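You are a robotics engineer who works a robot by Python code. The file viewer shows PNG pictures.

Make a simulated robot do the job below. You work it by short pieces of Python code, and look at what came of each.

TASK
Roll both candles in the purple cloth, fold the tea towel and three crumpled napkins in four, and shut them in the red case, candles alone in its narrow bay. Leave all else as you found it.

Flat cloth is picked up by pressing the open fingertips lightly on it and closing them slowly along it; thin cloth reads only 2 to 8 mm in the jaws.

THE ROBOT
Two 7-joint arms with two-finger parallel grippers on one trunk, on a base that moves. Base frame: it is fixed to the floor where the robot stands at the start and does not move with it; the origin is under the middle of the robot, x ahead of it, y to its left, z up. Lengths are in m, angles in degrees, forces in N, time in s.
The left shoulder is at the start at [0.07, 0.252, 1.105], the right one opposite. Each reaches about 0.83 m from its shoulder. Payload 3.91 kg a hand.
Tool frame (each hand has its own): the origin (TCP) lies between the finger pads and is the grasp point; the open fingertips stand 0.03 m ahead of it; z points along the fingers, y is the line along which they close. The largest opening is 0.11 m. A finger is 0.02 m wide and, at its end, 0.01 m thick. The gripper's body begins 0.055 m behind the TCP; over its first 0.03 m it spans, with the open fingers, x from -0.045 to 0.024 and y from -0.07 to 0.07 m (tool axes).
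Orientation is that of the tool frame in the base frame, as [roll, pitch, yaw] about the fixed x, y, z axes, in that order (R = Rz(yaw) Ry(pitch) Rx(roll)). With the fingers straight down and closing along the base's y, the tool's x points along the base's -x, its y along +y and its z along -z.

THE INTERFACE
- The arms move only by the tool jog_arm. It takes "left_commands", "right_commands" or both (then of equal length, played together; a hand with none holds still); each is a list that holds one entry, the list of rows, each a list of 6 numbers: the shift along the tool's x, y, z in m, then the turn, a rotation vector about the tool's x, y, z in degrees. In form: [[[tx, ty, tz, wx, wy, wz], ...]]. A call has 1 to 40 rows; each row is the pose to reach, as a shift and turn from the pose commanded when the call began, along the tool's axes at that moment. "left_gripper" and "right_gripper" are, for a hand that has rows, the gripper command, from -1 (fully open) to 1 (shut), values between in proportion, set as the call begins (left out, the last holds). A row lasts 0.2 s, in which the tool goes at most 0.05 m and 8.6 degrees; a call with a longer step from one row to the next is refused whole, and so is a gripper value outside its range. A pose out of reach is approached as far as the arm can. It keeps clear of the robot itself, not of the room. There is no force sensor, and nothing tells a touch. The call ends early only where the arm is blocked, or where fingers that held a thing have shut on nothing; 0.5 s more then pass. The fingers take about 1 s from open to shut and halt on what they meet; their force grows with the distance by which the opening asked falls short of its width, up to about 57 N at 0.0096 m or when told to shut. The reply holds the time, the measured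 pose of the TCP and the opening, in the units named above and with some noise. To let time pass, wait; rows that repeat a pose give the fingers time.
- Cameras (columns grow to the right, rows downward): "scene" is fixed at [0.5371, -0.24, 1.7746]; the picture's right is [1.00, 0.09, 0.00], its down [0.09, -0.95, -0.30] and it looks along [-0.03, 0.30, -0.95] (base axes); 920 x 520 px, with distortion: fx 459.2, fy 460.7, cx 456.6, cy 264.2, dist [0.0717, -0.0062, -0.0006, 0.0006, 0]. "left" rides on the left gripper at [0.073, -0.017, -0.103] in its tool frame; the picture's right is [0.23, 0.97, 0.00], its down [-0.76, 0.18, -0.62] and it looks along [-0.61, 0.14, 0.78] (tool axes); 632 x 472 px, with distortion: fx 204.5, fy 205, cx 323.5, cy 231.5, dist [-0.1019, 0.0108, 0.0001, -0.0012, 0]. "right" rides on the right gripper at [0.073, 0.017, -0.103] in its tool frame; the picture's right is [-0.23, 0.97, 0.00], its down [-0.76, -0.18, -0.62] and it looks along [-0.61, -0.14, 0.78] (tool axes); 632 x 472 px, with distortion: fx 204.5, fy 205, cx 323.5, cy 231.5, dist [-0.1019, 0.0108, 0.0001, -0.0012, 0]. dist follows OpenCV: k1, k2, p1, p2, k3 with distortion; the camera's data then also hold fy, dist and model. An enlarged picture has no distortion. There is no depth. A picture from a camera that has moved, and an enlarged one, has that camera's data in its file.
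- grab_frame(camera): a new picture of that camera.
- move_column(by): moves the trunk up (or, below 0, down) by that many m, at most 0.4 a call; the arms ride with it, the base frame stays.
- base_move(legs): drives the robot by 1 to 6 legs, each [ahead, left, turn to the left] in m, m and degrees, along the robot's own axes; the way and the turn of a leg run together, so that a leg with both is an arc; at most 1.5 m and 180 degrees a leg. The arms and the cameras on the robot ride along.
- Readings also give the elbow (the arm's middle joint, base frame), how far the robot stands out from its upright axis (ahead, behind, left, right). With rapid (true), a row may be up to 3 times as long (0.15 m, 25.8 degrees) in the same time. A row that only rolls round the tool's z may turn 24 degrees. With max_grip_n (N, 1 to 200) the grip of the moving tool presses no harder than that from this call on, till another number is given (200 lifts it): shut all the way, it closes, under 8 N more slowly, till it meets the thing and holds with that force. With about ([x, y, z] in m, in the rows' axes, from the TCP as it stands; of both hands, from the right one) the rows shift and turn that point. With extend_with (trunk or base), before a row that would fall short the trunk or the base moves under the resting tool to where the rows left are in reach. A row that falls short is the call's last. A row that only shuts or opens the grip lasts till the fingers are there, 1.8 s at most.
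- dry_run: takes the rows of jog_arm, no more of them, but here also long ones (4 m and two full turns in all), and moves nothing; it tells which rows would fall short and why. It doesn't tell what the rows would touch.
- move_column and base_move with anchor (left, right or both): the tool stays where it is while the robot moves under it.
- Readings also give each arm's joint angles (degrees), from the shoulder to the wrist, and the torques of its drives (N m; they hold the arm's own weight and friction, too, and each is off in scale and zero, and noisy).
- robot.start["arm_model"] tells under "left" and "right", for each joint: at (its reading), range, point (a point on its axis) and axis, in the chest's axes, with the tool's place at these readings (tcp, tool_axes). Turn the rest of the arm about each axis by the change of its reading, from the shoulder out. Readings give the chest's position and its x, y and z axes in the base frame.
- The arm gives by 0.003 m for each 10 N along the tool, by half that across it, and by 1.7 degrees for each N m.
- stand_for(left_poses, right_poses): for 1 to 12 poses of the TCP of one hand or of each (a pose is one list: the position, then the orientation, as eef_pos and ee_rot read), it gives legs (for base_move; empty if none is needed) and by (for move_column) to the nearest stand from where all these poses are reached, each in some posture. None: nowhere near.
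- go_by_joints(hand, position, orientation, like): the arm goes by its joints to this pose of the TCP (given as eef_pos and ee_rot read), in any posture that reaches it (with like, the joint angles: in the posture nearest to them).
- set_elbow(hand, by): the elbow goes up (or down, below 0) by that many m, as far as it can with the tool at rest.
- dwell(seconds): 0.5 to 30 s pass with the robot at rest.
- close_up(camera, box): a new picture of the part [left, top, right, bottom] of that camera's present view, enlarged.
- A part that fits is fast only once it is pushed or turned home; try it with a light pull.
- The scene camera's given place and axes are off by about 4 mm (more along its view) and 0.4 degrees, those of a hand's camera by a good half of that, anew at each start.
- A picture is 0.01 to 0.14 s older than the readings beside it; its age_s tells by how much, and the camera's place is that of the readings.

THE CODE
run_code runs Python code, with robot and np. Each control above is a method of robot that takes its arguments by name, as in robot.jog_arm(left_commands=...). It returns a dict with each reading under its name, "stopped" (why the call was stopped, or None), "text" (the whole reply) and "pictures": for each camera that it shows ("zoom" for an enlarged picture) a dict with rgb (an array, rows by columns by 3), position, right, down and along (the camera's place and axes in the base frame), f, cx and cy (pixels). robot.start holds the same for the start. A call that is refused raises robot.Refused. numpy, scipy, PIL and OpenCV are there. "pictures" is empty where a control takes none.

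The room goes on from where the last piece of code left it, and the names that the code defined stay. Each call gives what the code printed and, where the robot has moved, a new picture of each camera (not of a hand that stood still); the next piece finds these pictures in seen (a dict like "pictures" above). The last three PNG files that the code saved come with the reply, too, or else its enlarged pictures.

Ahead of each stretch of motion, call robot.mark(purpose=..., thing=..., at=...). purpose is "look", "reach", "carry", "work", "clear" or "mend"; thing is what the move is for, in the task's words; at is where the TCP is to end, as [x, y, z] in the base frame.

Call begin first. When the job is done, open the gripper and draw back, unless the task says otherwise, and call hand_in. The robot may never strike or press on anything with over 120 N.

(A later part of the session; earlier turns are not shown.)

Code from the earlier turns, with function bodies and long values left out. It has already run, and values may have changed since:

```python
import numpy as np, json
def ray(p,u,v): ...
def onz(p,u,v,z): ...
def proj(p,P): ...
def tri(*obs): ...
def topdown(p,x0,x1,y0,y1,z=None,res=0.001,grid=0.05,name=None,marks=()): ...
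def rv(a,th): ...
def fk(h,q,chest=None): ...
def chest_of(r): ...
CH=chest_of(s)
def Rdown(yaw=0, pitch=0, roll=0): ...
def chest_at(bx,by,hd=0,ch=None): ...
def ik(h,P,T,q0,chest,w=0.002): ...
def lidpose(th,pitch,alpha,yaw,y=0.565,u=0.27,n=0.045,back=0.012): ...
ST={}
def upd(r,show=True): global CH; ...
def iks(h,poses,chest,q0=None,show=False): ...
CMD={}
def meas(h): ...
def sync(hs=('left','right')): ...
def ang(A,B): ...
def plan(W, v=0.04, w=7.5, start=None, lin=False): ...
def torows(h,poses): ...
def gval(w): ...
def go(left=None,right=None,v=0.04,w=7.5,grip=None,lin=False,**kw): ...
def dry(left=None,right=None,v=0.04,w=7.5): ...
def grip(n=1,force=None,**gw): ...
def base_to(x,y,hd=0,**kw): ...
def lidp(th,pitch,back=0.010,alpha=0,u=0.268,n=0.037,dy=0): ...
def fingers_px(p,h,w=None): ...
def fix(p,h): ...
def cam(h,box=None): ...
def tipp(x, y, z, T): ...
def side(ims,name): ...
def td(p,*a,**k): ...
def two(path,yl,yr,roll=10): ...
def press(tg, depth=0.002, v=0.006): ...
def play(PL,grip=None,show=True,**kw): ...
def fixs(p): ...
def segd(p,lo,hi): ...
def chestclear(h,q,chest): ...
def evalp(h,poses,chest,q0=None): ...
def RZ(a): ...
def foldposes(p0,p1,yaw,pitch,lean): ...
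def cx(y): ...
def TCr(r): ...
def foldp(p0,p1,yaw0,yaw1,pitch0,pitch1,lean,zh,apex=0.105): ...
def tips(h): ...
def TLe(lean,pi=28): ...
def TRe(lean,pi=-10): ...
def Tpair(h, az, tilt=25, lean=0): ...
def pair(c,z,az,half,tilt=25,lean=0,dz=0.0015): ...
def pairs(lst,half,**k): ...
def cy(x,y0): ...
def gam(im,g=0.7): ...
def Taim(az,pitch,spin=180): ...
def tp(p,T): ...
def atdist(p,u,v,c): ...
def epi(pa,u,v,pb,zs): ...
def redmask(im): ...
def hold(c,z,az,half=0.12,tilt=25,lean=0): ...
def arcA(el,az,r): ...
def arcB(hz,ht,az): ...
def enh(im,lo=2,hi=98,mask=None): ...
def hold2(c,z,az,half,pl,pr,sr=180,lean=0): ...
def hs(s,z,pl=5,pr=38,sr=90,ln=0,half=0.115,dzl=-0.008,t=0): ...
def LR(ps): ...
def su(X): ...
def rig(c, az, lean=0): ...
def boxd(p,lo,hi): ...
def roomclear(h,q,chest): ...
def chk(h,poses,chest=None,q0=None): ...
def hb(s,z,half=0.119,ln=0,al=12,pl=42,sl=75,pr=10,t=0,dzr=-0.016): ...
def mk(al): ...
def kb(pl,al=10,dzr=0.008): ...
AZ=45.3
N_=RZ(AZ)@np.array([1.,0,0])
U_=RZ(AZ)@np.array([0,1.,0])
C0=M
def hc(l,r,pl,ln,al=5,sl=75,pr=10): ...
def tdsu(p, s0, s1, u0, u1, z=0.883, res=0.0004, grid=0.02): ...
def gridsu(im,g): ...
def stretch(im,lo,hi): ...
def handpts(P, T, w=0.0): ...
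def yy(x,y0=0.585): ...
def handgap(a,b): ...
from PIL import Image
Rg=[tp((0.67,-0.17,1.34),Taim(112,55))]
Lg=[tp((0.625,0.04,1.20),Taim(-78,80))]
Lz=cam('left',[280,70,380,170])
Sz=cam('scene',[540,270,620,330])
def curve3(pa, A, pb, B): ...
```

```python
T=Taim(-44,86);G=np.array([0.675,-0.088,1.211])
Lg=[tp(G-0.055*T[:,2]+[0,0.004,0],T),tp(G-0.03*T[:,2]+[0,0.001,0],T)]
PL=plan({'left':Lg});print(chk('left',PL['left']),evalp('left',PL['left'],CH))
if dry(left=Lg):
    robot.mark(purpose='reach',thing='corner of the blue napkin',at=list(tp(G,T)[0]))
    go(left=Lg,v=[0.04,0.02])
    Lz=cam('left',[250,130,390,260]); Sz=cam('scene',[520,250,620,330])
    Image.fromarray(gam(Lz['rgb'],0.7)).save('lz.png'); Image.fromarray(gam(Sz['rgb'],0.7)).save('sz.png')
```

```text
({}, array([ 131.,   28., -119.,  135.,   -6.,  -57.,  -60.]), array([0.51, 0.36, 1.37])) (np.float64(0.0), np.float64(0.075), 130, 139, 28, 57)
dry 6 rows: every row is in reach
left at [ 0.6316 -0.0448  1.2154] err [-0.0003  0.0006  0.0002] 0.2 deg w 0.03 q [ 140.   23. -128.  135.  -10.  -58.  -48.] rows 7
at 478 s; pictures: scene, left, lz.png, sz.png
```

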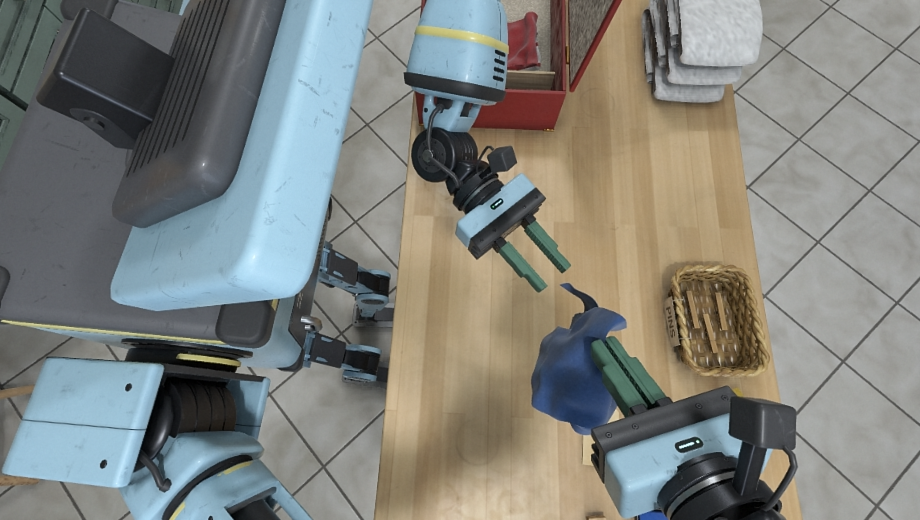

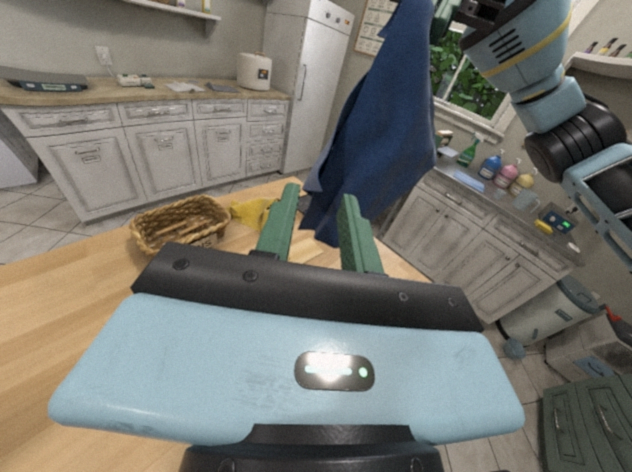

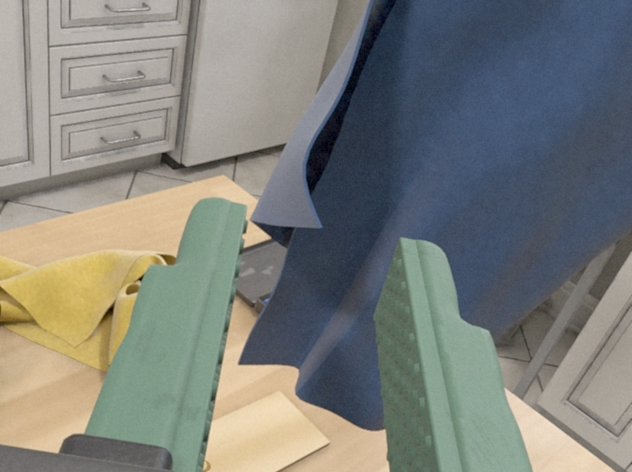

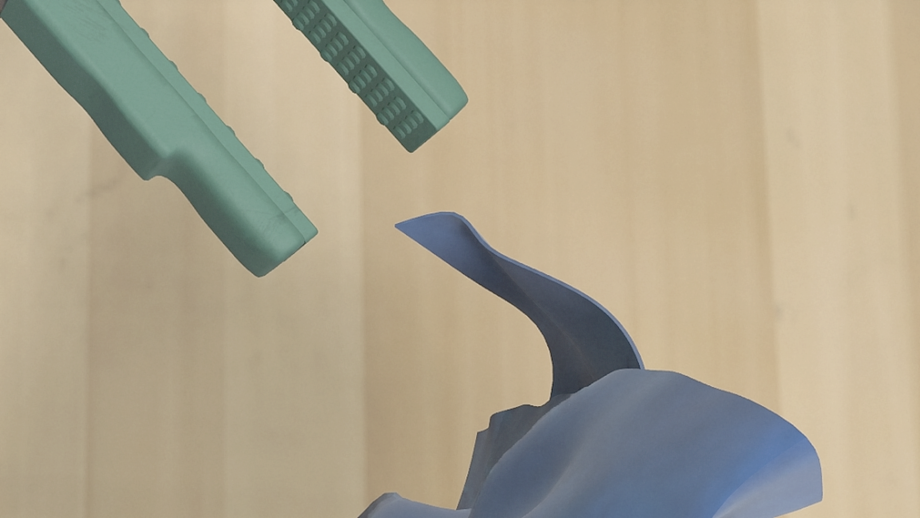

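```python
X,res=tri((Lz,321,228),(Sz,395,226));print(X,res)
P,Tm=meas('left');print('corner in tool',(Tm.T@(X-P)).round(4))
G=X+0.023*T[:,2]+0.003*np.array([0.69,0.72,0]);print(G)
if abs(X[2]-1.2095)<0.008:
    go(left=[tp(G,T)],v=0.02)
    grip(left=0,force=45)
    Lz=cam('left',[250,130,390,260]); Sz=cam('scene',[520,250,620,330])
    Image.fromarray(gam(Lz['rgb'],0.7)).save('lz.png'); Image.fromarray(gam(Sz['rgb'],0.7)).save('sz.png')
```

```text
[ 0.6568 -0.0767  1.2127] [0.0043, 0.0043]
corner in tool [0.     0.0054 0.0403]
[ 0.6753 -0.0904  1.2111]
left at [ 0.6536 -0.0687  1.2132] err [-0.0002  0.0009 -0.    ] 0.2 deg w 0.03 q [ 138.   19. -126.  129.   -9.  -56.  -47.] rows 2
left at [ 0.6536 -0.069   1.2131] err [-0.0002  0.0006 -0.0001] 0.2 deg w 0.0016 q [ 138.   19. -126.  129.   -9.  -56.  -47.] rows 1
at 480 s; pictures: scene, left, lz.png, sz.png
```

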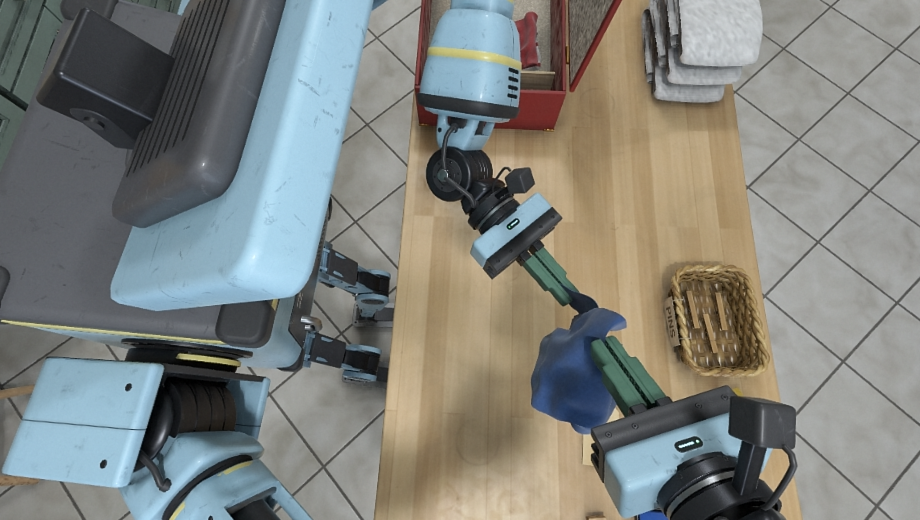

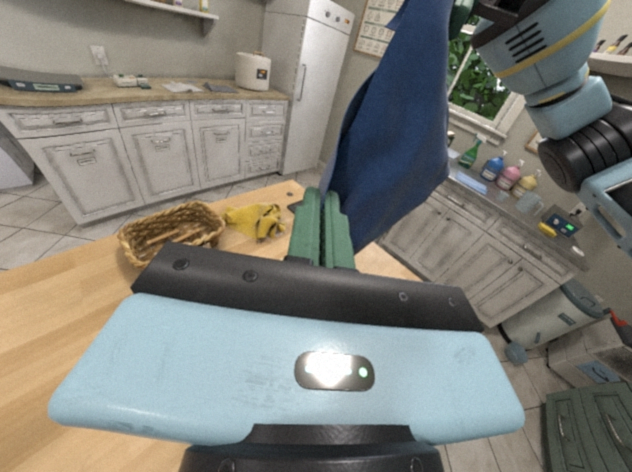

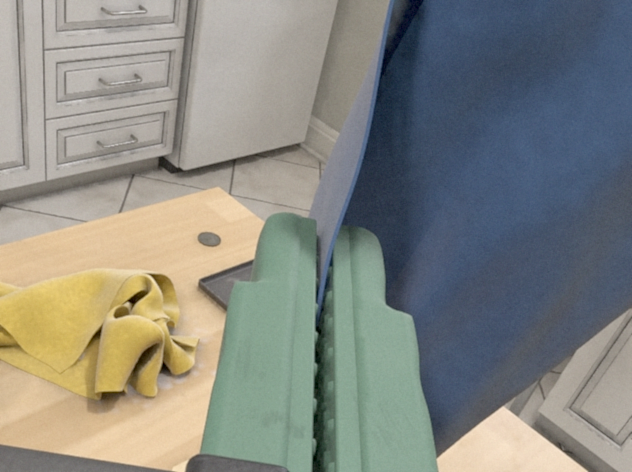

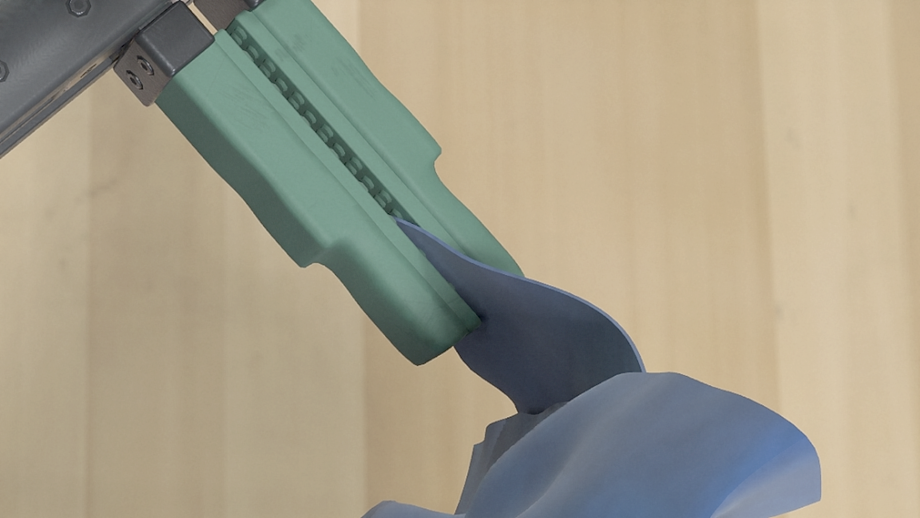

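```python
print(AZ,N_,U_,C0)
AZ=36;N_=RZ(AZ)@np.array([1.,0,0]);U_=RZ(AZ)@np.array([0,1.,0])
for c in [(0.64,-0.135),(0.66,-0.12),(0.66,-0.09)]:
  for z in (1.22,1.27):
    c3=np.array([*c,z])
    Lg=[tp(c3+0.10*U_,Taim(-46,45))];Rg=[tp(c3-0.10*U_,Taim(120,35))]
    PL=plan({'left':Lg,'right':Rg})
    print(c,z,chk('left',PL['left']),evalp('left',PL['left'],CH),chk('right',PL['right'])[:2],evalp('right',PL['right'],CH))
```

```text
45.3 [0.7034 0.7108 0.    ] [-0.7108  0.7034  0.    ] [0.6326 0.0478 0.    ]
(0.64, -0.135) 1.22 ({}, array([ 168.,   20., -124.,  130.,   90.,  -26., -110.]), array([0.38, 0.32, 1.52])) (np.float64(0.0), np.float64(0.033), 129, 132, 15, 49) ({}, array([115.,  38., -79.,  71., -51., 104., -76.])) (np.float64(0.0), np.float64(0.149), 69, 70, 38, 103)
(0.64, -0.135) 1.27 ({}, array([ 164.,   25., -114.,  124.,  103.,  -37., -124.]), array([0.39, 0.35, 1.5 ])) (np.float64(0.0), np.float64(0.036), 124, 132, 15, 48) ({}, array([120.,  35., -78.,  64., -49., 109., -74.])) (np.float64(0.0), np.float64(0.141), 64, 68, 35, 109)
(0.66, -0.12) 1.22 ({}, array([ 167.,   22., -126.,  128.,   93.,  -25., -117.]), array([0.39, 0.33, 1.51])) (np.float64(0.0), np.float64(0.042), 127, 131, 16, 48) ({}, array([115.,  34., -80.,  64., -52., 105., -78.])) (np.float64(0.0), np.float64(0.137), 63, 68, 33, 104)
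(0.66, -0.12) 1.27 ({}, array([ 163.,   28., -116.,  123.,  104.,  -37., -130.]), array([0.4 , 0.36, 1.49])) (np.float64(0.0), np.float64(0.044), 122, 131, 16, 47) ({}, array([120.,  30., -79.,  57., -50., 110., -77.])) (np.float64(0.0), np.float64(0.127), 56, 67, 30, 109)
(0.66, -0.09) 1.22 ({}, array([ 167.,   28., -128.,  131.,   94.,  -26., -122.]), array([0.38, 0.36, 1.5 ])) (np.float64(0.0), np.float64(0.044), 130, 133, 19, 48) ({}, array([115.,  31., -81.,  64., -52., 102., -75.])) (np.float64(0.0), np.float64(0.13), 64, 68, 30, 102)
(0.66, -0.09) 1.27 ({}, array([ 164.,   33., -117.,  125.,  106.,  -38., -134.]), array([0.39, 0.39, 1.48])) (np.float64(0.0), np.float64(0.046), 125, 132, 19, 46) ({}, array([120.,  28., -80.,  57., -50., 108., -75.])) (np.float64(0.0), np.float64(0.12), 57, 67, 27, 107)
at 480 s; pictures: none, as the robot has not moved
```

```python
print(np.array(robot.start['arm_model']['left']['range']).round(), np.array(robot.start['arm_model']['right']['range']).round())
print(ST['left_elbow'] if 'left_elbow' in ST else [k for k in ST])
c3=np.array([0.66,-0.11,1.22])
Rg=[tp((0.68,-0.175,1.32),Taim(114,50)),tp((0.70,-0.185,1.27),Taim(117,42)),tp(c3-0.10*U_,Taim(120,35))]
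for mid in [[((0.665,-0.075,1.215),-62,80),((0.635,-0.05,1.22),-72,62)],[((0.665,-0.075,1.215),-64,72),((0.635,-0.05,1.22),-72,56)],[((0.665,-0.075,1.215),-62,86),((0.635,-0.05,1.22),-80,75)]]:
    Lg=[tp(p,Taim(a,b)) for p,a,b in mid]+[tp(c3+0.10*U_,Taim(-56,42))]
    PL=plan({'left':Lg,'right':Rg});print(mid);iks('left',PL['left'],CH,show=True)
```

```text
[[ -66.  170.]
 [ -23.  147.]
 [-147.  147.]
 [   2.  144.]
 [-164.  164.]
 [-115.  115.]
 [-172.  172.]] [[ -66.  170.]
 [ -23.  147.]
 [-147.  147.]
 [   2.  144.]
 [-164.  164.]
 [-115.  115.]
 [-172.  172.]]
[0.5039, 0.315, 1.4027]
[((0.665, -0.075, 1.215), -62, 80), ((0.635, -0.05, 1.22), -72, 62)]
    [ 0.653 -0.062  1.215] e 0.000 a 0 [ 139.   24. -127.  128.  -14.  -45.  -46.] elbow [0.5  0.34 1.4 ]
    [ 0.652 -0.054  1.218] e 0.000 a 0 [ 138.   29. -126.  126.  -20.  -33.  -45.] elbow [0.49 0.37 1.39]
    [ 0.65  -0.047  1.221] e 0.000 a 0 [ 137.   33. -124.  124.  -24.  -21.  -44.] elbow [0.48 0.39 1.38]
    [ 0.644 -0.038  1.226] e 0.000 a 0 [ 142.   34. -125.  123.  -22.  -11.  -43.] elbow [0.47 0.39 1.4 ]
    [ 0.635 -0.03   1.231] e 0.000 a 0 [ 147.   34. -127.  122.  -21.   -1.  -42.] elbow [0.45 0.39 1.42]
    [ 0.625 -0.024  1.235] e 0.000 a 0 [ 152.   32. -129.  121.  -20.    6.  -40.] elbow [0.44 0.39 1.44]
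    [ 0.616 -0.02   1.237] e 0.000 a 0 [ 161.   27. -135.  123.  -16.    6.  -34.] elbow [0.41 0.36 1.48]
    [ 0.606 -0.016  1.24 ] e 0.000 a 0 [ 168.   22. -139.  124.  -16.    7.  -26.] elbow [0.38 0.33 1.51]
    [ 0.596 -0.013  1.242] e 0.000 a 0 [ 168.   23. -134.  124.  -52.   16.   15.] elbow [0.38 0.34 1.51]
    [ 0.59  -0.012  1.242] e 0.000 a 0 [ 168.   23. -131.  125.  -56.   20.   22.] elbow [0.38 0.34 1.51]
[((0.665, -0.075, 1.215), -64, 72), ((0.635, -0.05, 1.22), -72, 56)]
    [ 0.654 -0.064  1.217] e 0.000 a 0 [ 141.   23. -127.  128.  -11.  -43.  -47.] elbow [0.49 0.34 1.41]
    [ 0.653 -0.057  1.22 ] e 0.000 a 0 [ 142.   27. -127.  126.  -13.  -30.  -47.] elbow [0.48 0.36 1.41]
    [ 0.653 -0.051  1.223] e 0.000 a 0 [ 142.   30. -126.  123.  -15.  -17.  -47.] elbow [0.47 0.37 1.41]
    [ 0.648 -0.042  1.228] e 0.000 a 0 [ 147.   30. -128.  120.  -14.   -5.  -46.] elbow [0.46 0.37 1.43]
    [ 0.636 -0.032  1.234] e 0.000 a 0 [ 152.   30. -130.  119.  -13.    5.  -45.] elbow [0.44 0.37 1.45]
    [ 0.624 -0.024  1.238] e 0.000 a 0 [ 158.   27. -133.  119.  -12.   10.  -41.] elbow [0.42 0.36 1.47]
    [ 0.611 -0.019  1.24 ] e 0.000 a 0 [ 167.   22. -139.  122.   -8.   10.  -35.] elbow [0.39 0.33 1.51]
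    [ 0.597 -0.014  1.242] e 0.000 a 0 [ 168.   23. -134.  124.  -48.   16.   10.] elbow [0.38 0.34 1.51]
    [ 0.59  -0.012  1.242] e 0.000 a 0 [ 168.   23. -131.  125.  -56.   20.   22.] elbow [0.38 0.34 1.51]
[((0.665, -0.075, 1.215), -62, 86), ((0.635, -0.05, 1.22), -80, 75)]
    [ 0.653 -0.061  1.214] e 0.000 a 0 [ 137.   25. -127.  128.  -18.  -46.  -45.] elbow [0.5  0.35 1.39]
    [ 0.652 -0.053  1.216] e 0.000 a 0 [ 134.   31. -125.  126.  -27.  -35.  -43.] elbow [0.5  0.38 1.37]
    [ 0.65  -0.045  1.218] e 0.000 a 0 [ 130.   36. -120.  124.  -36.  -23.  -40.] elbow [0.49 0.4  1.35]
    [ 0.643 -0.034  1.222] e 0.000 a 0 [ 127.   41. -115.  123.  -40.   -9.  -38.] elbow [0.48 0.42 1.33]
    [ 0.635 -0.025  1.225] e 0.000 a 0 [ 123.   44. -107.  121.  -40.    4.  -41.] elbow [0.48 0.44 1.31]
    [ 0.628 -0.021  1.229] e 0.000 a 0 [ 126.   44. -108.  120.  -38.   10.  -39.] elbow [0.47 0.44 1.33]
    [ 0.621 -0.018  1.231] e 0.000 a 0 [ 140.   40. -120.  122.  -36.    6.  -32.] elbow [0.45 0.42 1.38]
    [ 0.615 -0.016  1.234] e 0.000 a 0 [ 151.   35. -129.  124.  -33.    5.  -26.] elbow [0.43 0.4  1.44]
    [ 0.608 -0.014  1.236] e 0.000 a 0 [ 161.   30. -134.  125.  -29.    5.  -21.] elbow [0.41 0.37 1.48]
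    [ 0.601 -0.013  1.239] e 0.000 a 0 [ 168.   24. -138.  125.  -26.    7.  -16.] elbow [0.38 0.34 1.51]
    [ 0.594 -0.013  1.241] e 0.000 a 0 [ 168.   24. -133.  125.  -53.   16.   16.] elbow [0.38 0.34 1.51]
    [ 0.59  -0.012  1.242] e 0.000 a 0 [ 168.   23. -131.  125.  -56.   20.   22.] elbow [0.38 0.34 1.51]
at 480 s; pictures: none, as the robot has not moved
```

```python
c3=np.array([0.66,-0.11,1.21])
Rg=[tp((0.68,-0.175,1.32),Taim(114,50)),tp((0.70,-0.185,1.27),Taim(117,42)),tp(c3-0.098*U_,Taim(120,35))]
Lg=[tp((0.665,-0.075,1.215),Taim(-64,86)),tp((0.638,-0.05,1.215),Taim(-83,72)),tp(c3+0.098*U_,Taim(-62,38))]
PL=plan({'left':Lg,'right':Rg})
print([round(float(np.linalg.norm(a[0]+0.03*a[1][:,2]-b[0]-0.03*b[1][:,2])),3) for a,b in zip(PL['left'],PL['right'])])
if dry(left=Lg,right=Rg):
    robot.mark(purpose='work',thing='spread the blue napkin',at=list(Lg[-1][0]))
    go(left=Lg,right=Rg)
    upd(robot.dwell(seconds=1.5),False)
    Sz=cam('scene',[450,200,700,420]);Image.fromarray(gam(Sz['rgb'],0.8)).save('sz.png')
```

```text
[0.15, 0.147, 0.146, 0.148, 0.153, 0.158, 0.162, 0.168, 0.175, 0.183, 0.192, 0.196]
dry 12 rows: every row is in reach
left at [ 0.5942 -0.0136  1.2344] err [0.0005 0.0008 0.0008] 0.4 deg w 0.0016 q [ 158.   28. -122.  121.  -59.   32.   16.] rows 12
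right at [ 0.7264 -0.2041  1.2345] err [ 0.0002  0.0001 -0.0001] 0.3 deg w 0.0016 q [114.  33. -80.  65. -52. 103. -77.] rows 12
at 485 s; pictures: scene, right, left, sz.png
```

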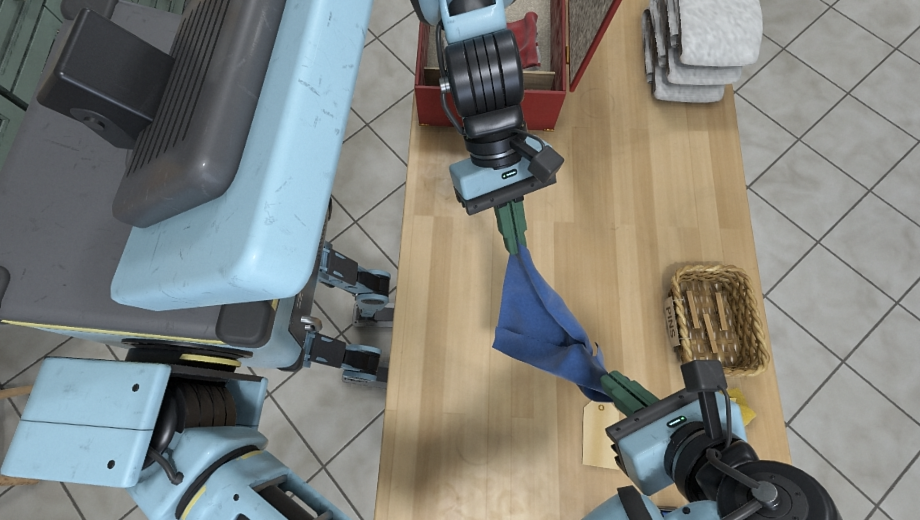

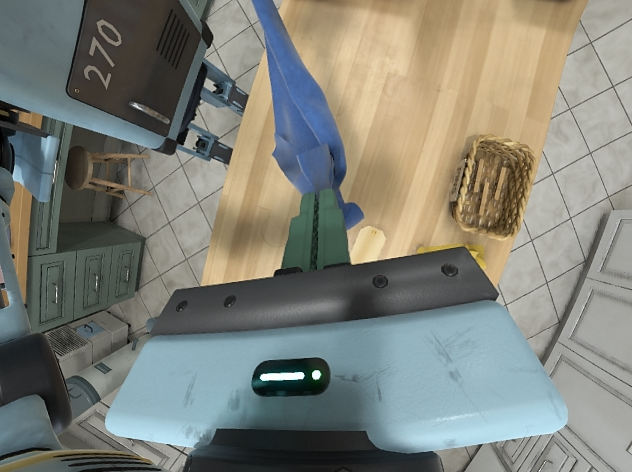

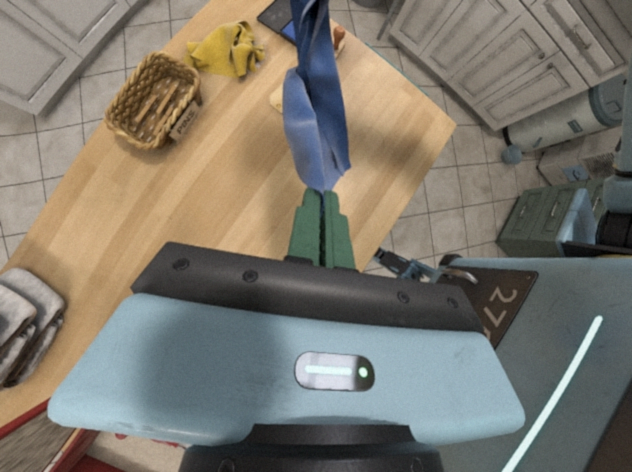

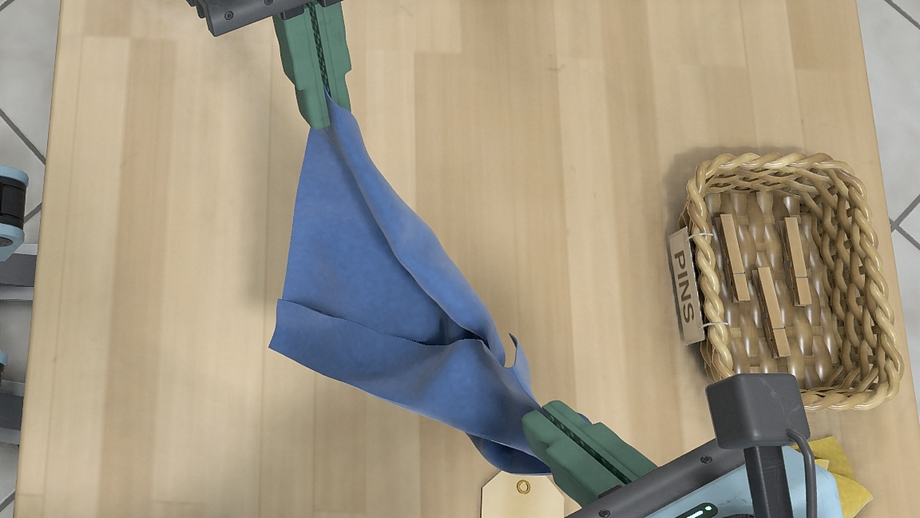

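```python
Lz=cam('left',[220,0,420,210]); Rz_=cam('right',[220,20,420,240])
side([gam(Lz['rgb'],0.7),gam(Rz_['rgb'],0.8)],'a.png')
```

```text
at 485 s; pictures: a.png
```

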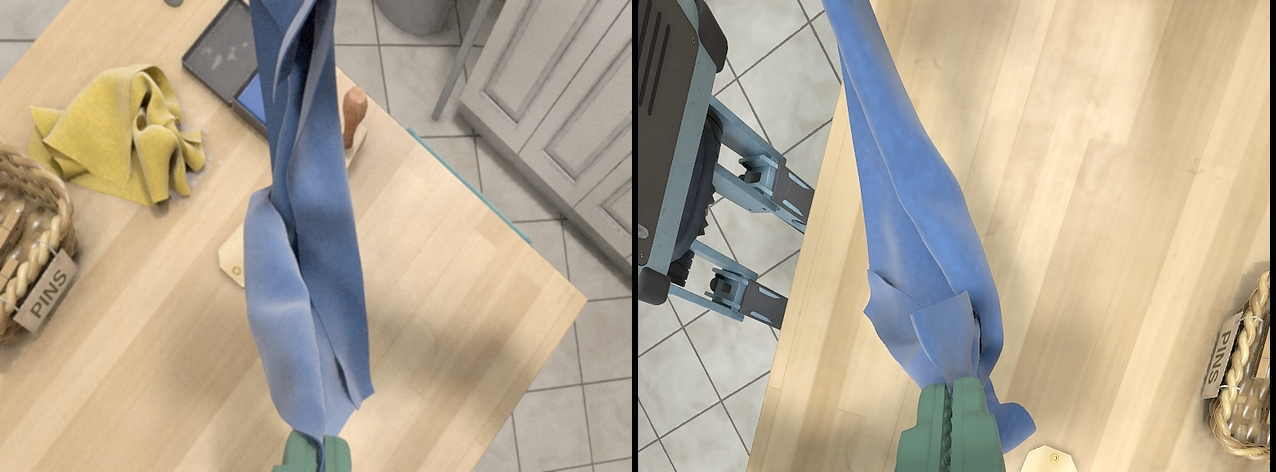

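```python
Sz=cam('scene',[545,325,635,405]); Lz=cam('left',[260,0,370,110]); Rz_=cam('right',[260,120,380,235])
Image.fromarray(stretch(Sz['rgb'],10,220)).save('sz.png')
side([gam(Lz['rgb'],0.6),stretch(Rz_['rgb'],40,255)],'a.png')
```

```text
at 485 s; pictures: sz.png, a.png
```

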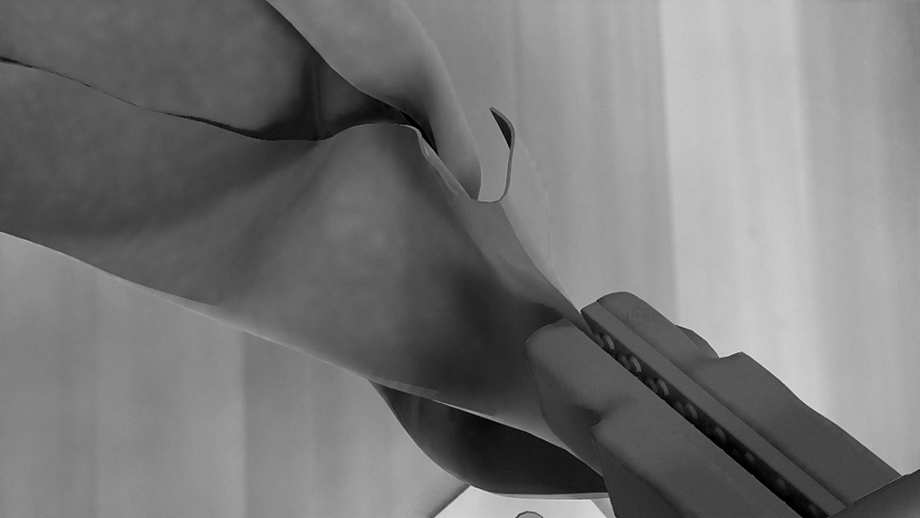

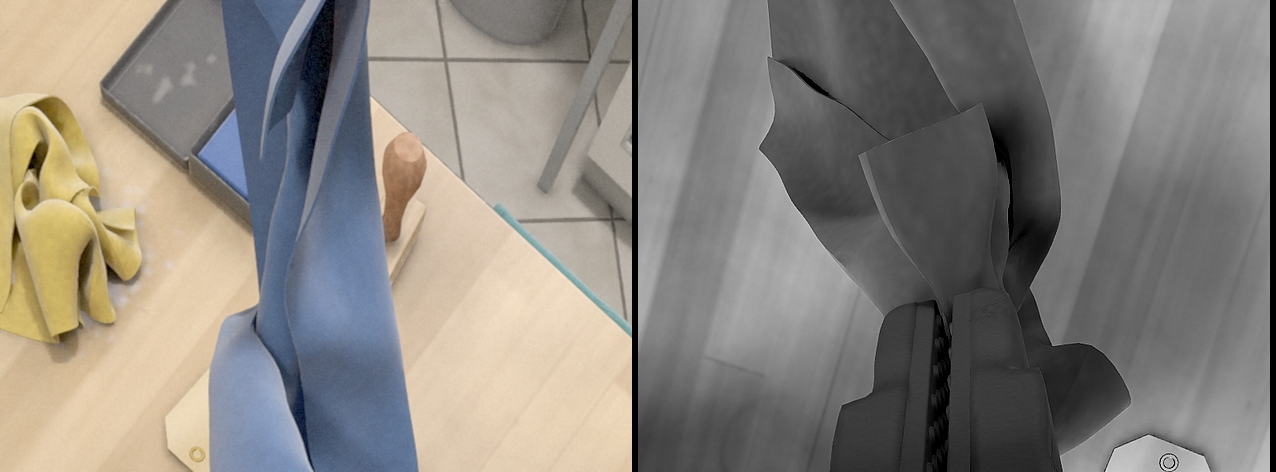

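```python
Lg=[tp((0.665,0.0,1.31),Taim(-72,42))];Rg=[tp((0.70,-0.135,1.19),Taim(110,50))]
if dry(left=Lg,right=Rg):
    robot.mark(purpose='work',thing='hang the blue napkin from one corner',at=list(Lg[-1][0]))
    go(left=Lg,right=Rg)
    grip(right=0.03)
    Rb=[tp((0.715,-0.175,1.20),Taim(106,55)),tp((0.72,-0.235,1.16),Taim(100,75))]
    if dry(right=Rb):
        robot.mark(purpose='clear',thing='blue napkin',at=list(Rb[-1][0]))
        go(right=Rb)
    upd(robot.dwell(seconds=2.5),False)
    Sz=cam('scene',[500,150,700,350]);Image.fromarray(gam(Sz['rgb'],0.8)).save('sz.png')
    Rz_=cam('right',[200,0,440,240]);Lz=cam('left',[220,100,420,280]);side([gam(Lz['rgb'],0.7),gam(Rz_['rgb'],0.8)],'a.png')
```

```text
dry 4 rows: every row is in reach
left at [0.6585 0.0194 1.3319] err [-0.0003  0.0003 -0.0004] 0.2 deg w 0.0016 q [ 145.   35. -104.   98.  -46.   55.  -14.] rows 4
right at [ 0.707  -0.1564  1.209 ] err [-0.0009  0.0002 -0.0003] 0.1 deg w 0.0016 q [106.  39. -78.  78. -44.  84. -66.] rows 4
right at [ 0.7074 -0.1567  1.2094] err [-0.0005 -0.0001  0.0001] 0.1 deg w 0.0297 q [106.  39. -78.  78. -44.  85. -66.] rows 1
dry 5 rows: every row is in reach
right at [ 0.7255 -0.2638  1.1674] err [ 0.0005 -0.0003 -0.0004] 0.3 deg w 0.0297 q [ 88.  51. -68.  72. -28.  83. -81.] rows 5
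at 493 s; pictures: scene, right, left, sz.png, a.png
```

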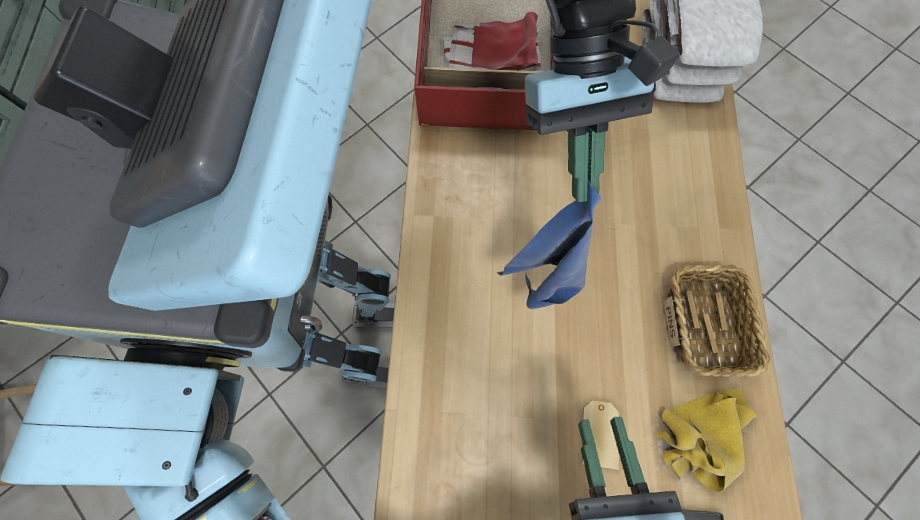

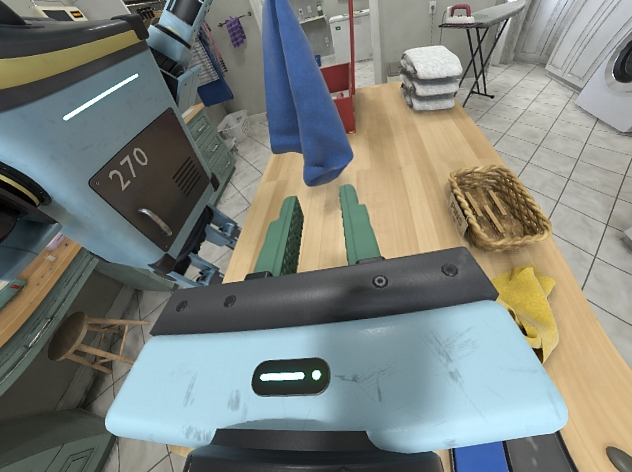

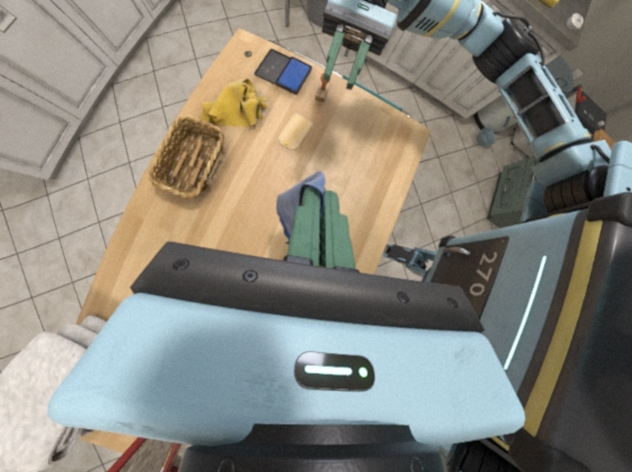

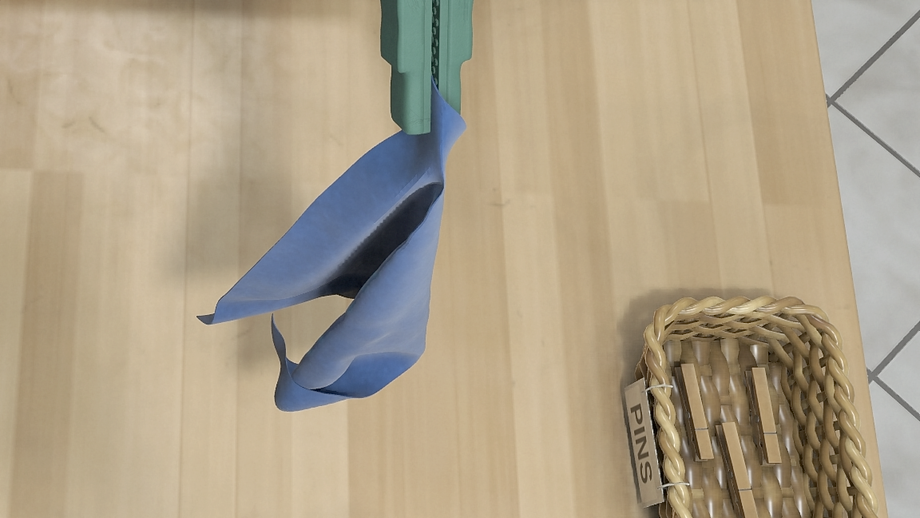

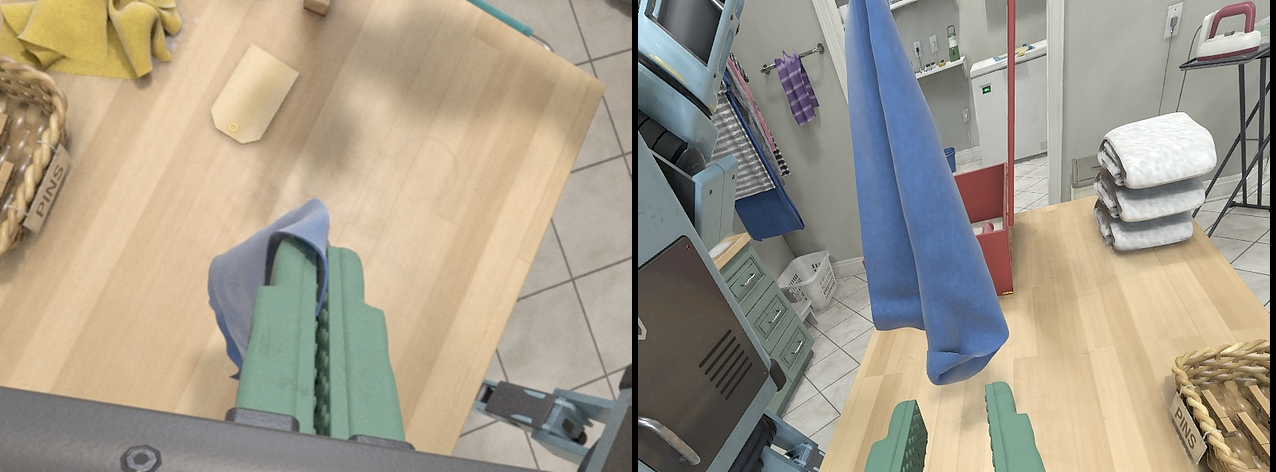

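```python
Sz=cam('scene',[490,250,600,320]);Image.fromarray(gam(Sz['rgb'],0.8)).save('sz.png')
Rz_=cam('right',[260,115,370,200]);Image.fromarray(gam(Rz_['rgb'],0.8)).resize((1106,826)).save('a.png')
```

```text
at 493 s; pictures: sz.png, a.png
```

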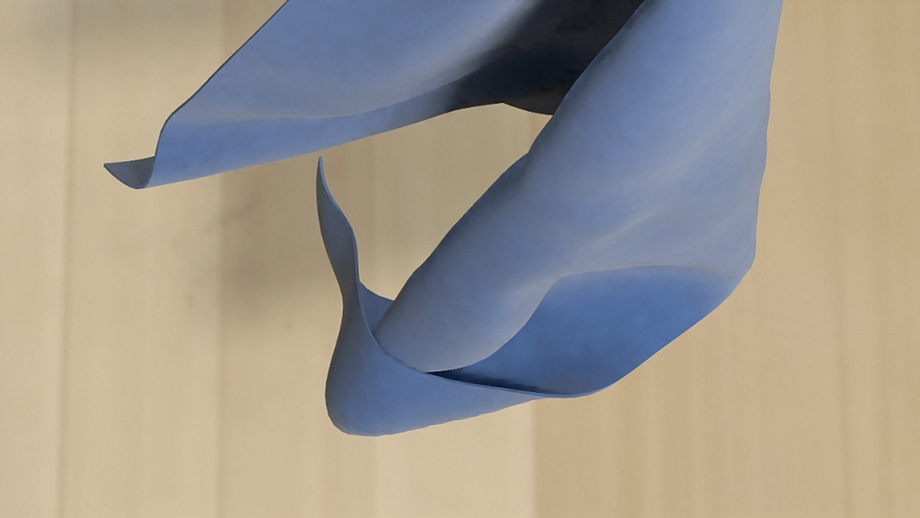

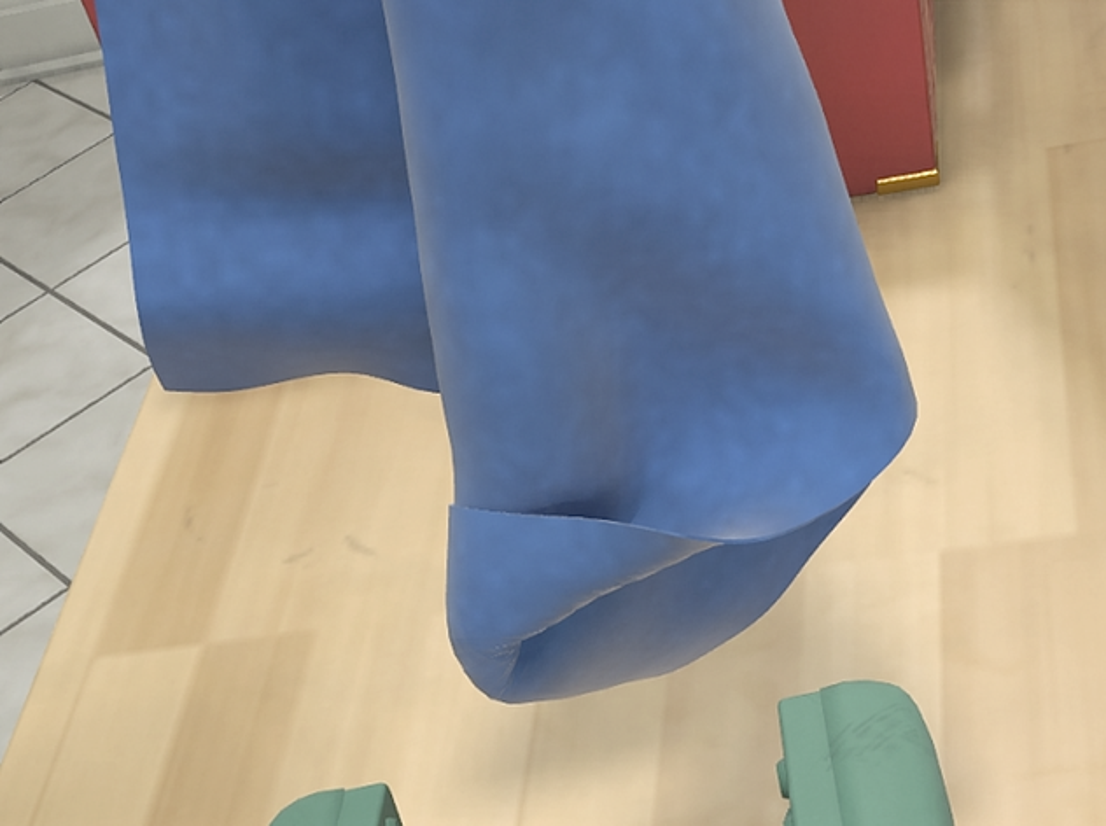

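```python
k=1/1.75
print('side B',tri((Rz_,163*k,390*k),(Sz,104,165)))
for a in [(450,507),(500,510),(580,517),(650,528),(720,543),(800,525),(870,480),(915,410)]:
    curve3(Rz_,[(a[0]*k,a[1]*k)],Sz,[(320,157),(335,200),(355,240),(360,290),(375,335),(420,368),(500,388),(580,395),(620,378),(700,315),(745,275),(755,250)])
print('bottom silhouette')
for a in [(449,600),(465,670),(505,702),(600,693),(700,660)]:
    o,d=ray(Rz_,a[0]*k,a[1]*k)
    print(a,[(y,(o+(y-o[1])/d[1]*d).round(3).tolist()) for y in (-0.06,-0.03,0.0)])
for z in (1.0,1.03,1.06,1.09): print(z,onz(Sz,320,157,z),onz(Sz,345,430,z))
```

```text
side B (array([ 0.5836, -0.0277,  1.0808]), [0.0029, 0.0029])
(257.1428571428571, 289.7142857142857) [357. 257.] [ 0.639  -0.0379  1.056 ] [0.0, 0.0]
(285.7142857142857, 291.4285714285714) [463. 379.] [ 0.6596 -0.0678  1.0751] [0.0001, 0.0001]
(331.4285714285714, 295.4285714285714) [527. 390.] [ 0.6734 -0.0684  1.0722] [0.0001, 0.0001]
(371.4285714285714, 301.7142857142857) [573. 394.] [ 0.6845 -0.0671  1.0672] [0.0001, 0.0001]
(411.4285714285714, 310.2857142857143) [613. 381.] [ 0.6948 -0.0611  1.058 ] [0.0, 0.0]
(457.1428571428571, 300.0) [667. 341.] [ 0.7076 -0.0496  1.0514] [0.0, 0.0]
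(497.1428571428571, 274.2857142857143) [722. 295.] [ 0.7198 -0.0379  1.0509] [0.0001, 0.0001]
(522.8571428571428, 234.28571428571428) [755. 250.] [ 0.7269 -0.0282  1.0568] [0.0018, 0.0018]
bottom silhouette
(449, 600) [(-0.06, [0.641, -0.06, 1.051]), (-0.03, [0.629, -0.03, 1.028]), (0.0, [0.616, 0.0, 1.005])]
(465, 670) [(-0.06, [0.639, -0.06, 1.034]), (-0.03, [0.626, -0.03, 1.009]), (0.0, [0.614, 0.0, 0.984])]
(505, 702) [(-0.06, [0.645, -0.06, 1.025]), (-0.03, [0.633, -0.03, 0.999]), (0.0, [0.62, 0.0, 0.973])]
(600, 693) [(-0.06, [0.665, -0.06, 1.025]), (-0.03, [0.654, -0.03, 0.999]), (0.0, [0.644, 0.0, 0.973])]
(700, 660) [(-0.06, [0.686, -0.06, 1.031]), (-0.03, [0.678, -0.03, 1.006]), (0.0, [0.67, 0.0, 0.98])]
1.0 [0.6373 0.0015 1.    ] [ 0.646  -0.0639  1.    ]
1.03 [ 0.6334 -0.0079  1.03  ] [ 0.6418 -0.0707  1.03  ]
1.06 [ 0.6295 -0.0172  1.06  ] [ 0.6375 -0.0775  1.06  ]
1.09 [ 0.6256 -0.0266  1.09  ] [ 0.6333 -0.0843  1.09  ]
at 493 s; pictures: none, as the robot has not moved
```

```python
P0,T0=CMD['left']
offs=[(0,0,0.09),(0,0,-0.03),(0,0,0.09),(0,0,-0.03),(0,0,0.09),(0,0,-0.02),(0,0,0.0),(0,0,0)]
PL={'left':[(P0+np.array(o),T0) for o in offs]}
print(robot.dry_run(left_commands=[torows('left',PL['left'])])['text'])
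robot.mark(purpose='mend',thing='shake out the snagged blue napkin',at=list(P0))
play(PL,rapid=True)
upd(robot.dwell(seconds=2),False)
Sz=cam('scene',[470,170,650,330]);Image.fromarray(gam(Sz['rgb'],0.8)).save('sz.png')
Rz_=cam('right',[220,60,420,240]);Image.fromarray(gam(Rz_['rgb'],0.8)).save('a.png')
```

```text
every row is in reach
left at [0.6586 0.02   1.3328] err [-0.0002  0.0009  0.0005] 0.2 deg w 0.0016 q [ 145.   35. -104.   98.  -46.   55.  -14.] rows 8
at 497 s; pictures: scene, sz.png, a.png
```

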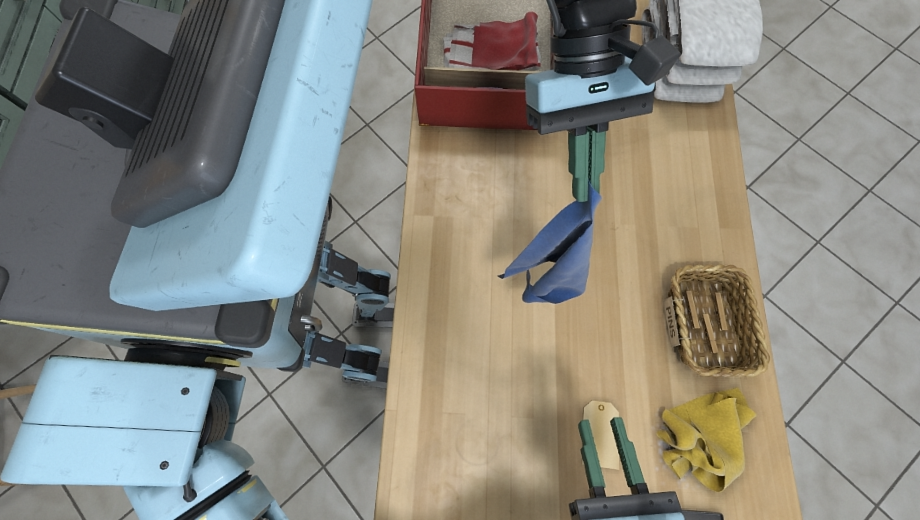

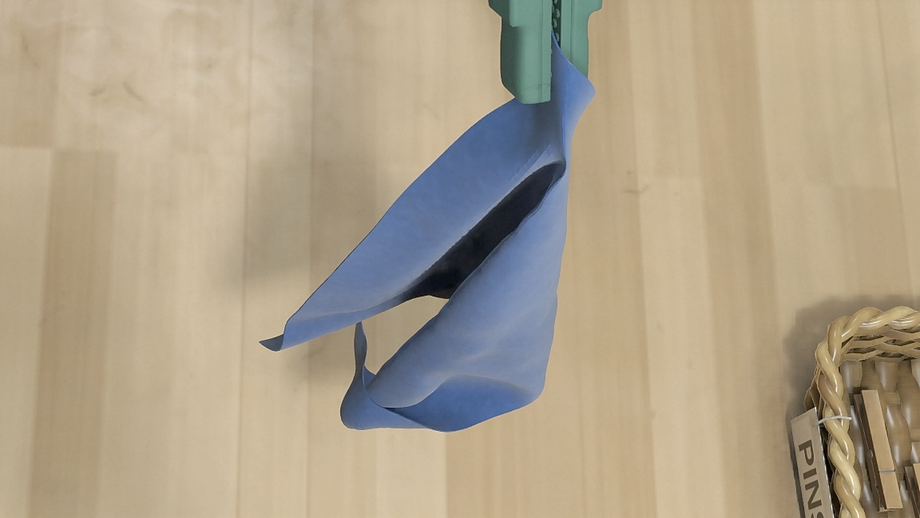

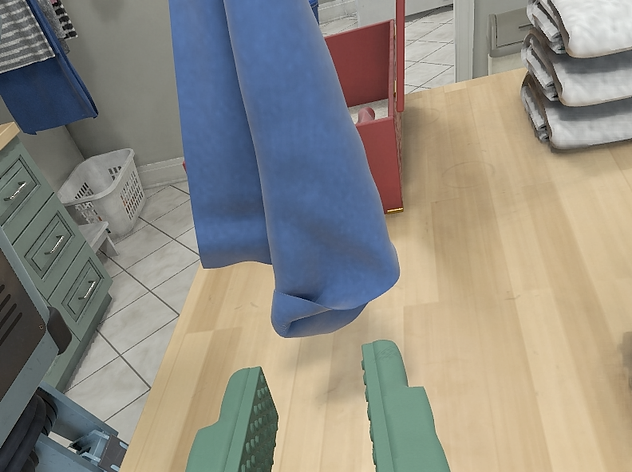

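```python
for az,pt,pos in [(40,15,(0.68,0.0,1.31)),(60,8,(0.68,0.0,1.31)),(75,0,(0.68,0.0,1.31)),(60,8,(0.70,0.03,1.33))]:
    Tn=RZ(az)@Rdown(180,pt)
    Lg=[tp((0.67,0,1.31),Taim(-20,25)),tp(pos,Tn)]
    PL=plan({'left':Lg},w=12)
    print(az,pt,pos,chk('left',PL['left']),evalp('left',PL['left'],CH))
    dry(left=Lg)
for az in (40,55,70):
    Rg=[tp((0.62,-0.10,1.03),Taim(az,88))];PL=plan({'right':Rg});print(az,chk('right',PL['right']),evalp('right',PL['right'],CH))
```

```text
40 15 (0.68, 0.0, 1.31) ({}, array([ 164.,   -6., -135.,   68.,  -31.,   85.,   85.]), array([0.41, 0.17, 1.51])) (np.float64(0.0), np.float64(0.017), 68, 99, -6, 84)
dry 16 rows: every row is in reach
60 8 (0.68, 0.0, 1.31) ({}, array([ 161.,   -8., -139.,   61.,  -23.,   91.,   99.]), array([0.42, 0.16, 1.5 ])) (np.float64(0.0), np.float64(0.012), 61, 99, -7, 90)
dry 19 rows: every row is in reach
75 0 (0.68, 0.0, 1.31) ({}, array([ 160.,   -5., -140.,   60.,  -17.,   90.,  112.]), array([0.43, 0.18, 1.5 ])) (np.float64(0.0), np.float64(0.019), 60, 99, -5, 90)
dry 21 rows: every row is in reach
60 8 (0.7, 0.03, 1.33) ({}, array([ 159.,   -6., -140.,   55.,  -25.,   95.,   95.]), array([0.43, 0.17, 1.5 ])) (np.float64(0.0), np.float64(0.018), 55, 99, -5, 95)
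dry 19 rows: every row is in reach
40 ({}, array([ 46.,  55., -73., 136., -41., -36., -92.]), array([ 0.35, -0.53,  1.06])) (np.float64(0.0), np.float64(0.101), 85, 135, 55, 68)
55 ({}, array([ 39.,  57., -59., 129., -32.,  -8., -98.]), array([ 0.33, -0.54,  1.06])) (np.float64(0.0), np.float64(0.154), 86, 129, 57, 67)
70 ({}, array([  48.,   58.,  -62.,  120.,  -21.,   14., -103.]), array([ 0.36, -0.55,  1.08])) (np.float64(0.0), np.float64(0.189), 83, 120, 55, 70)
at 497 s; pictures: scene
```

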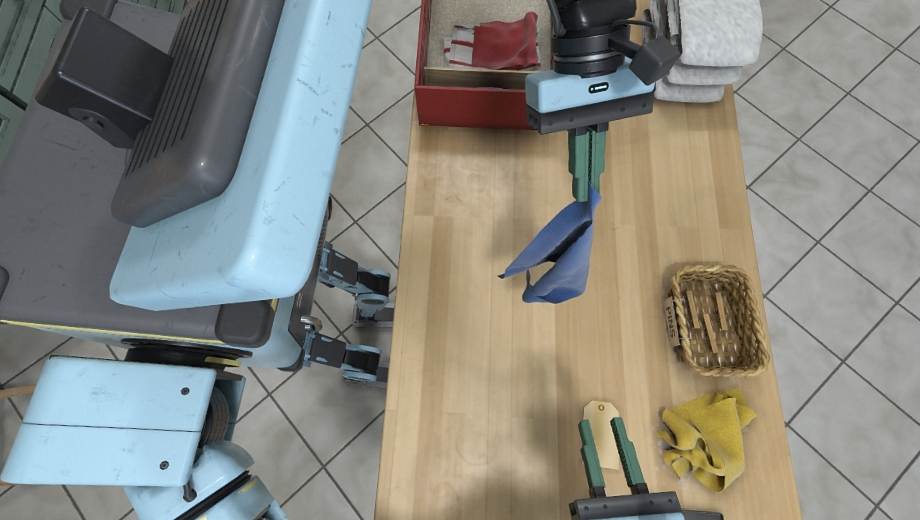

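```python
def Troll(az,pitch,yaw): return Taim(az,pitch)@rv([0,0,1],-np.radians(yaw))
Lg=[tp((0.668,0.01,1.315),Troll(-72,26,75)),tp((0.67,0.02,1.32),Troll(-72,14,155))]
Rg=[tp((0.69,-0.21,1.13),Taim(90,78)),tp((0.655,-0.18,1.09),Taim(80,82))]
PL=plan({'left':Lg,'right':Rg},w=8)
print(chk('left',PL['left']),evalp('left',PL['left'],CH),chk('right',PL['right']))
if dry(left=Lg,right=Rg):
    robot.mark(purpose='mend',thing='bottom corner of the snagged blue napkin',at=list(Rg[-1][0]))
    go(left=Lg,right=Rg,w=8)
    upd(robot.dwell(seconds=2),False)
    Sz=cam('scene',[500,170,700,330]);Image.fromarray(gam(Sz['rgb'],0.8)).save('sz.png')
    Rz_=cam('right',[220,40,420,220]);Image.fromarray(gam(Rz_['rgb'],0.8)).resize((948,708)).save('a.png')
```

```text
({}, array([ 167.,    6., -141.,   76.,  -11.,   75.,  117.]), array([0.4 , 0.24, 1.52])) (np.float64(0.0), np.float64(0.056), 76, 97, 5, 75) ({}, array([ 70.,  67., -69., 109., -21.,  39., -89.]), array([ 0.37, -0.57,  1.16]))
dry 22 rows: every row is in reach
left at [0.6676 0.0272 1.3491] err [-0.0002  0.0003 -0.    ] 0.2 deg w 0.0016 q [ 154.   16. -116.   76.  -37.   82.  134.] rows 21
right at [ 0.6492 -0.2092  1.0933] err [-0.0006  0.0001 -0.0009] 0.2 deg w 0.0297 q [ 68.  67. -68. 110. -22.  39. -88.] rows 21
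at 504 s; pictures: scene, right, left, sz.png, a.png
```

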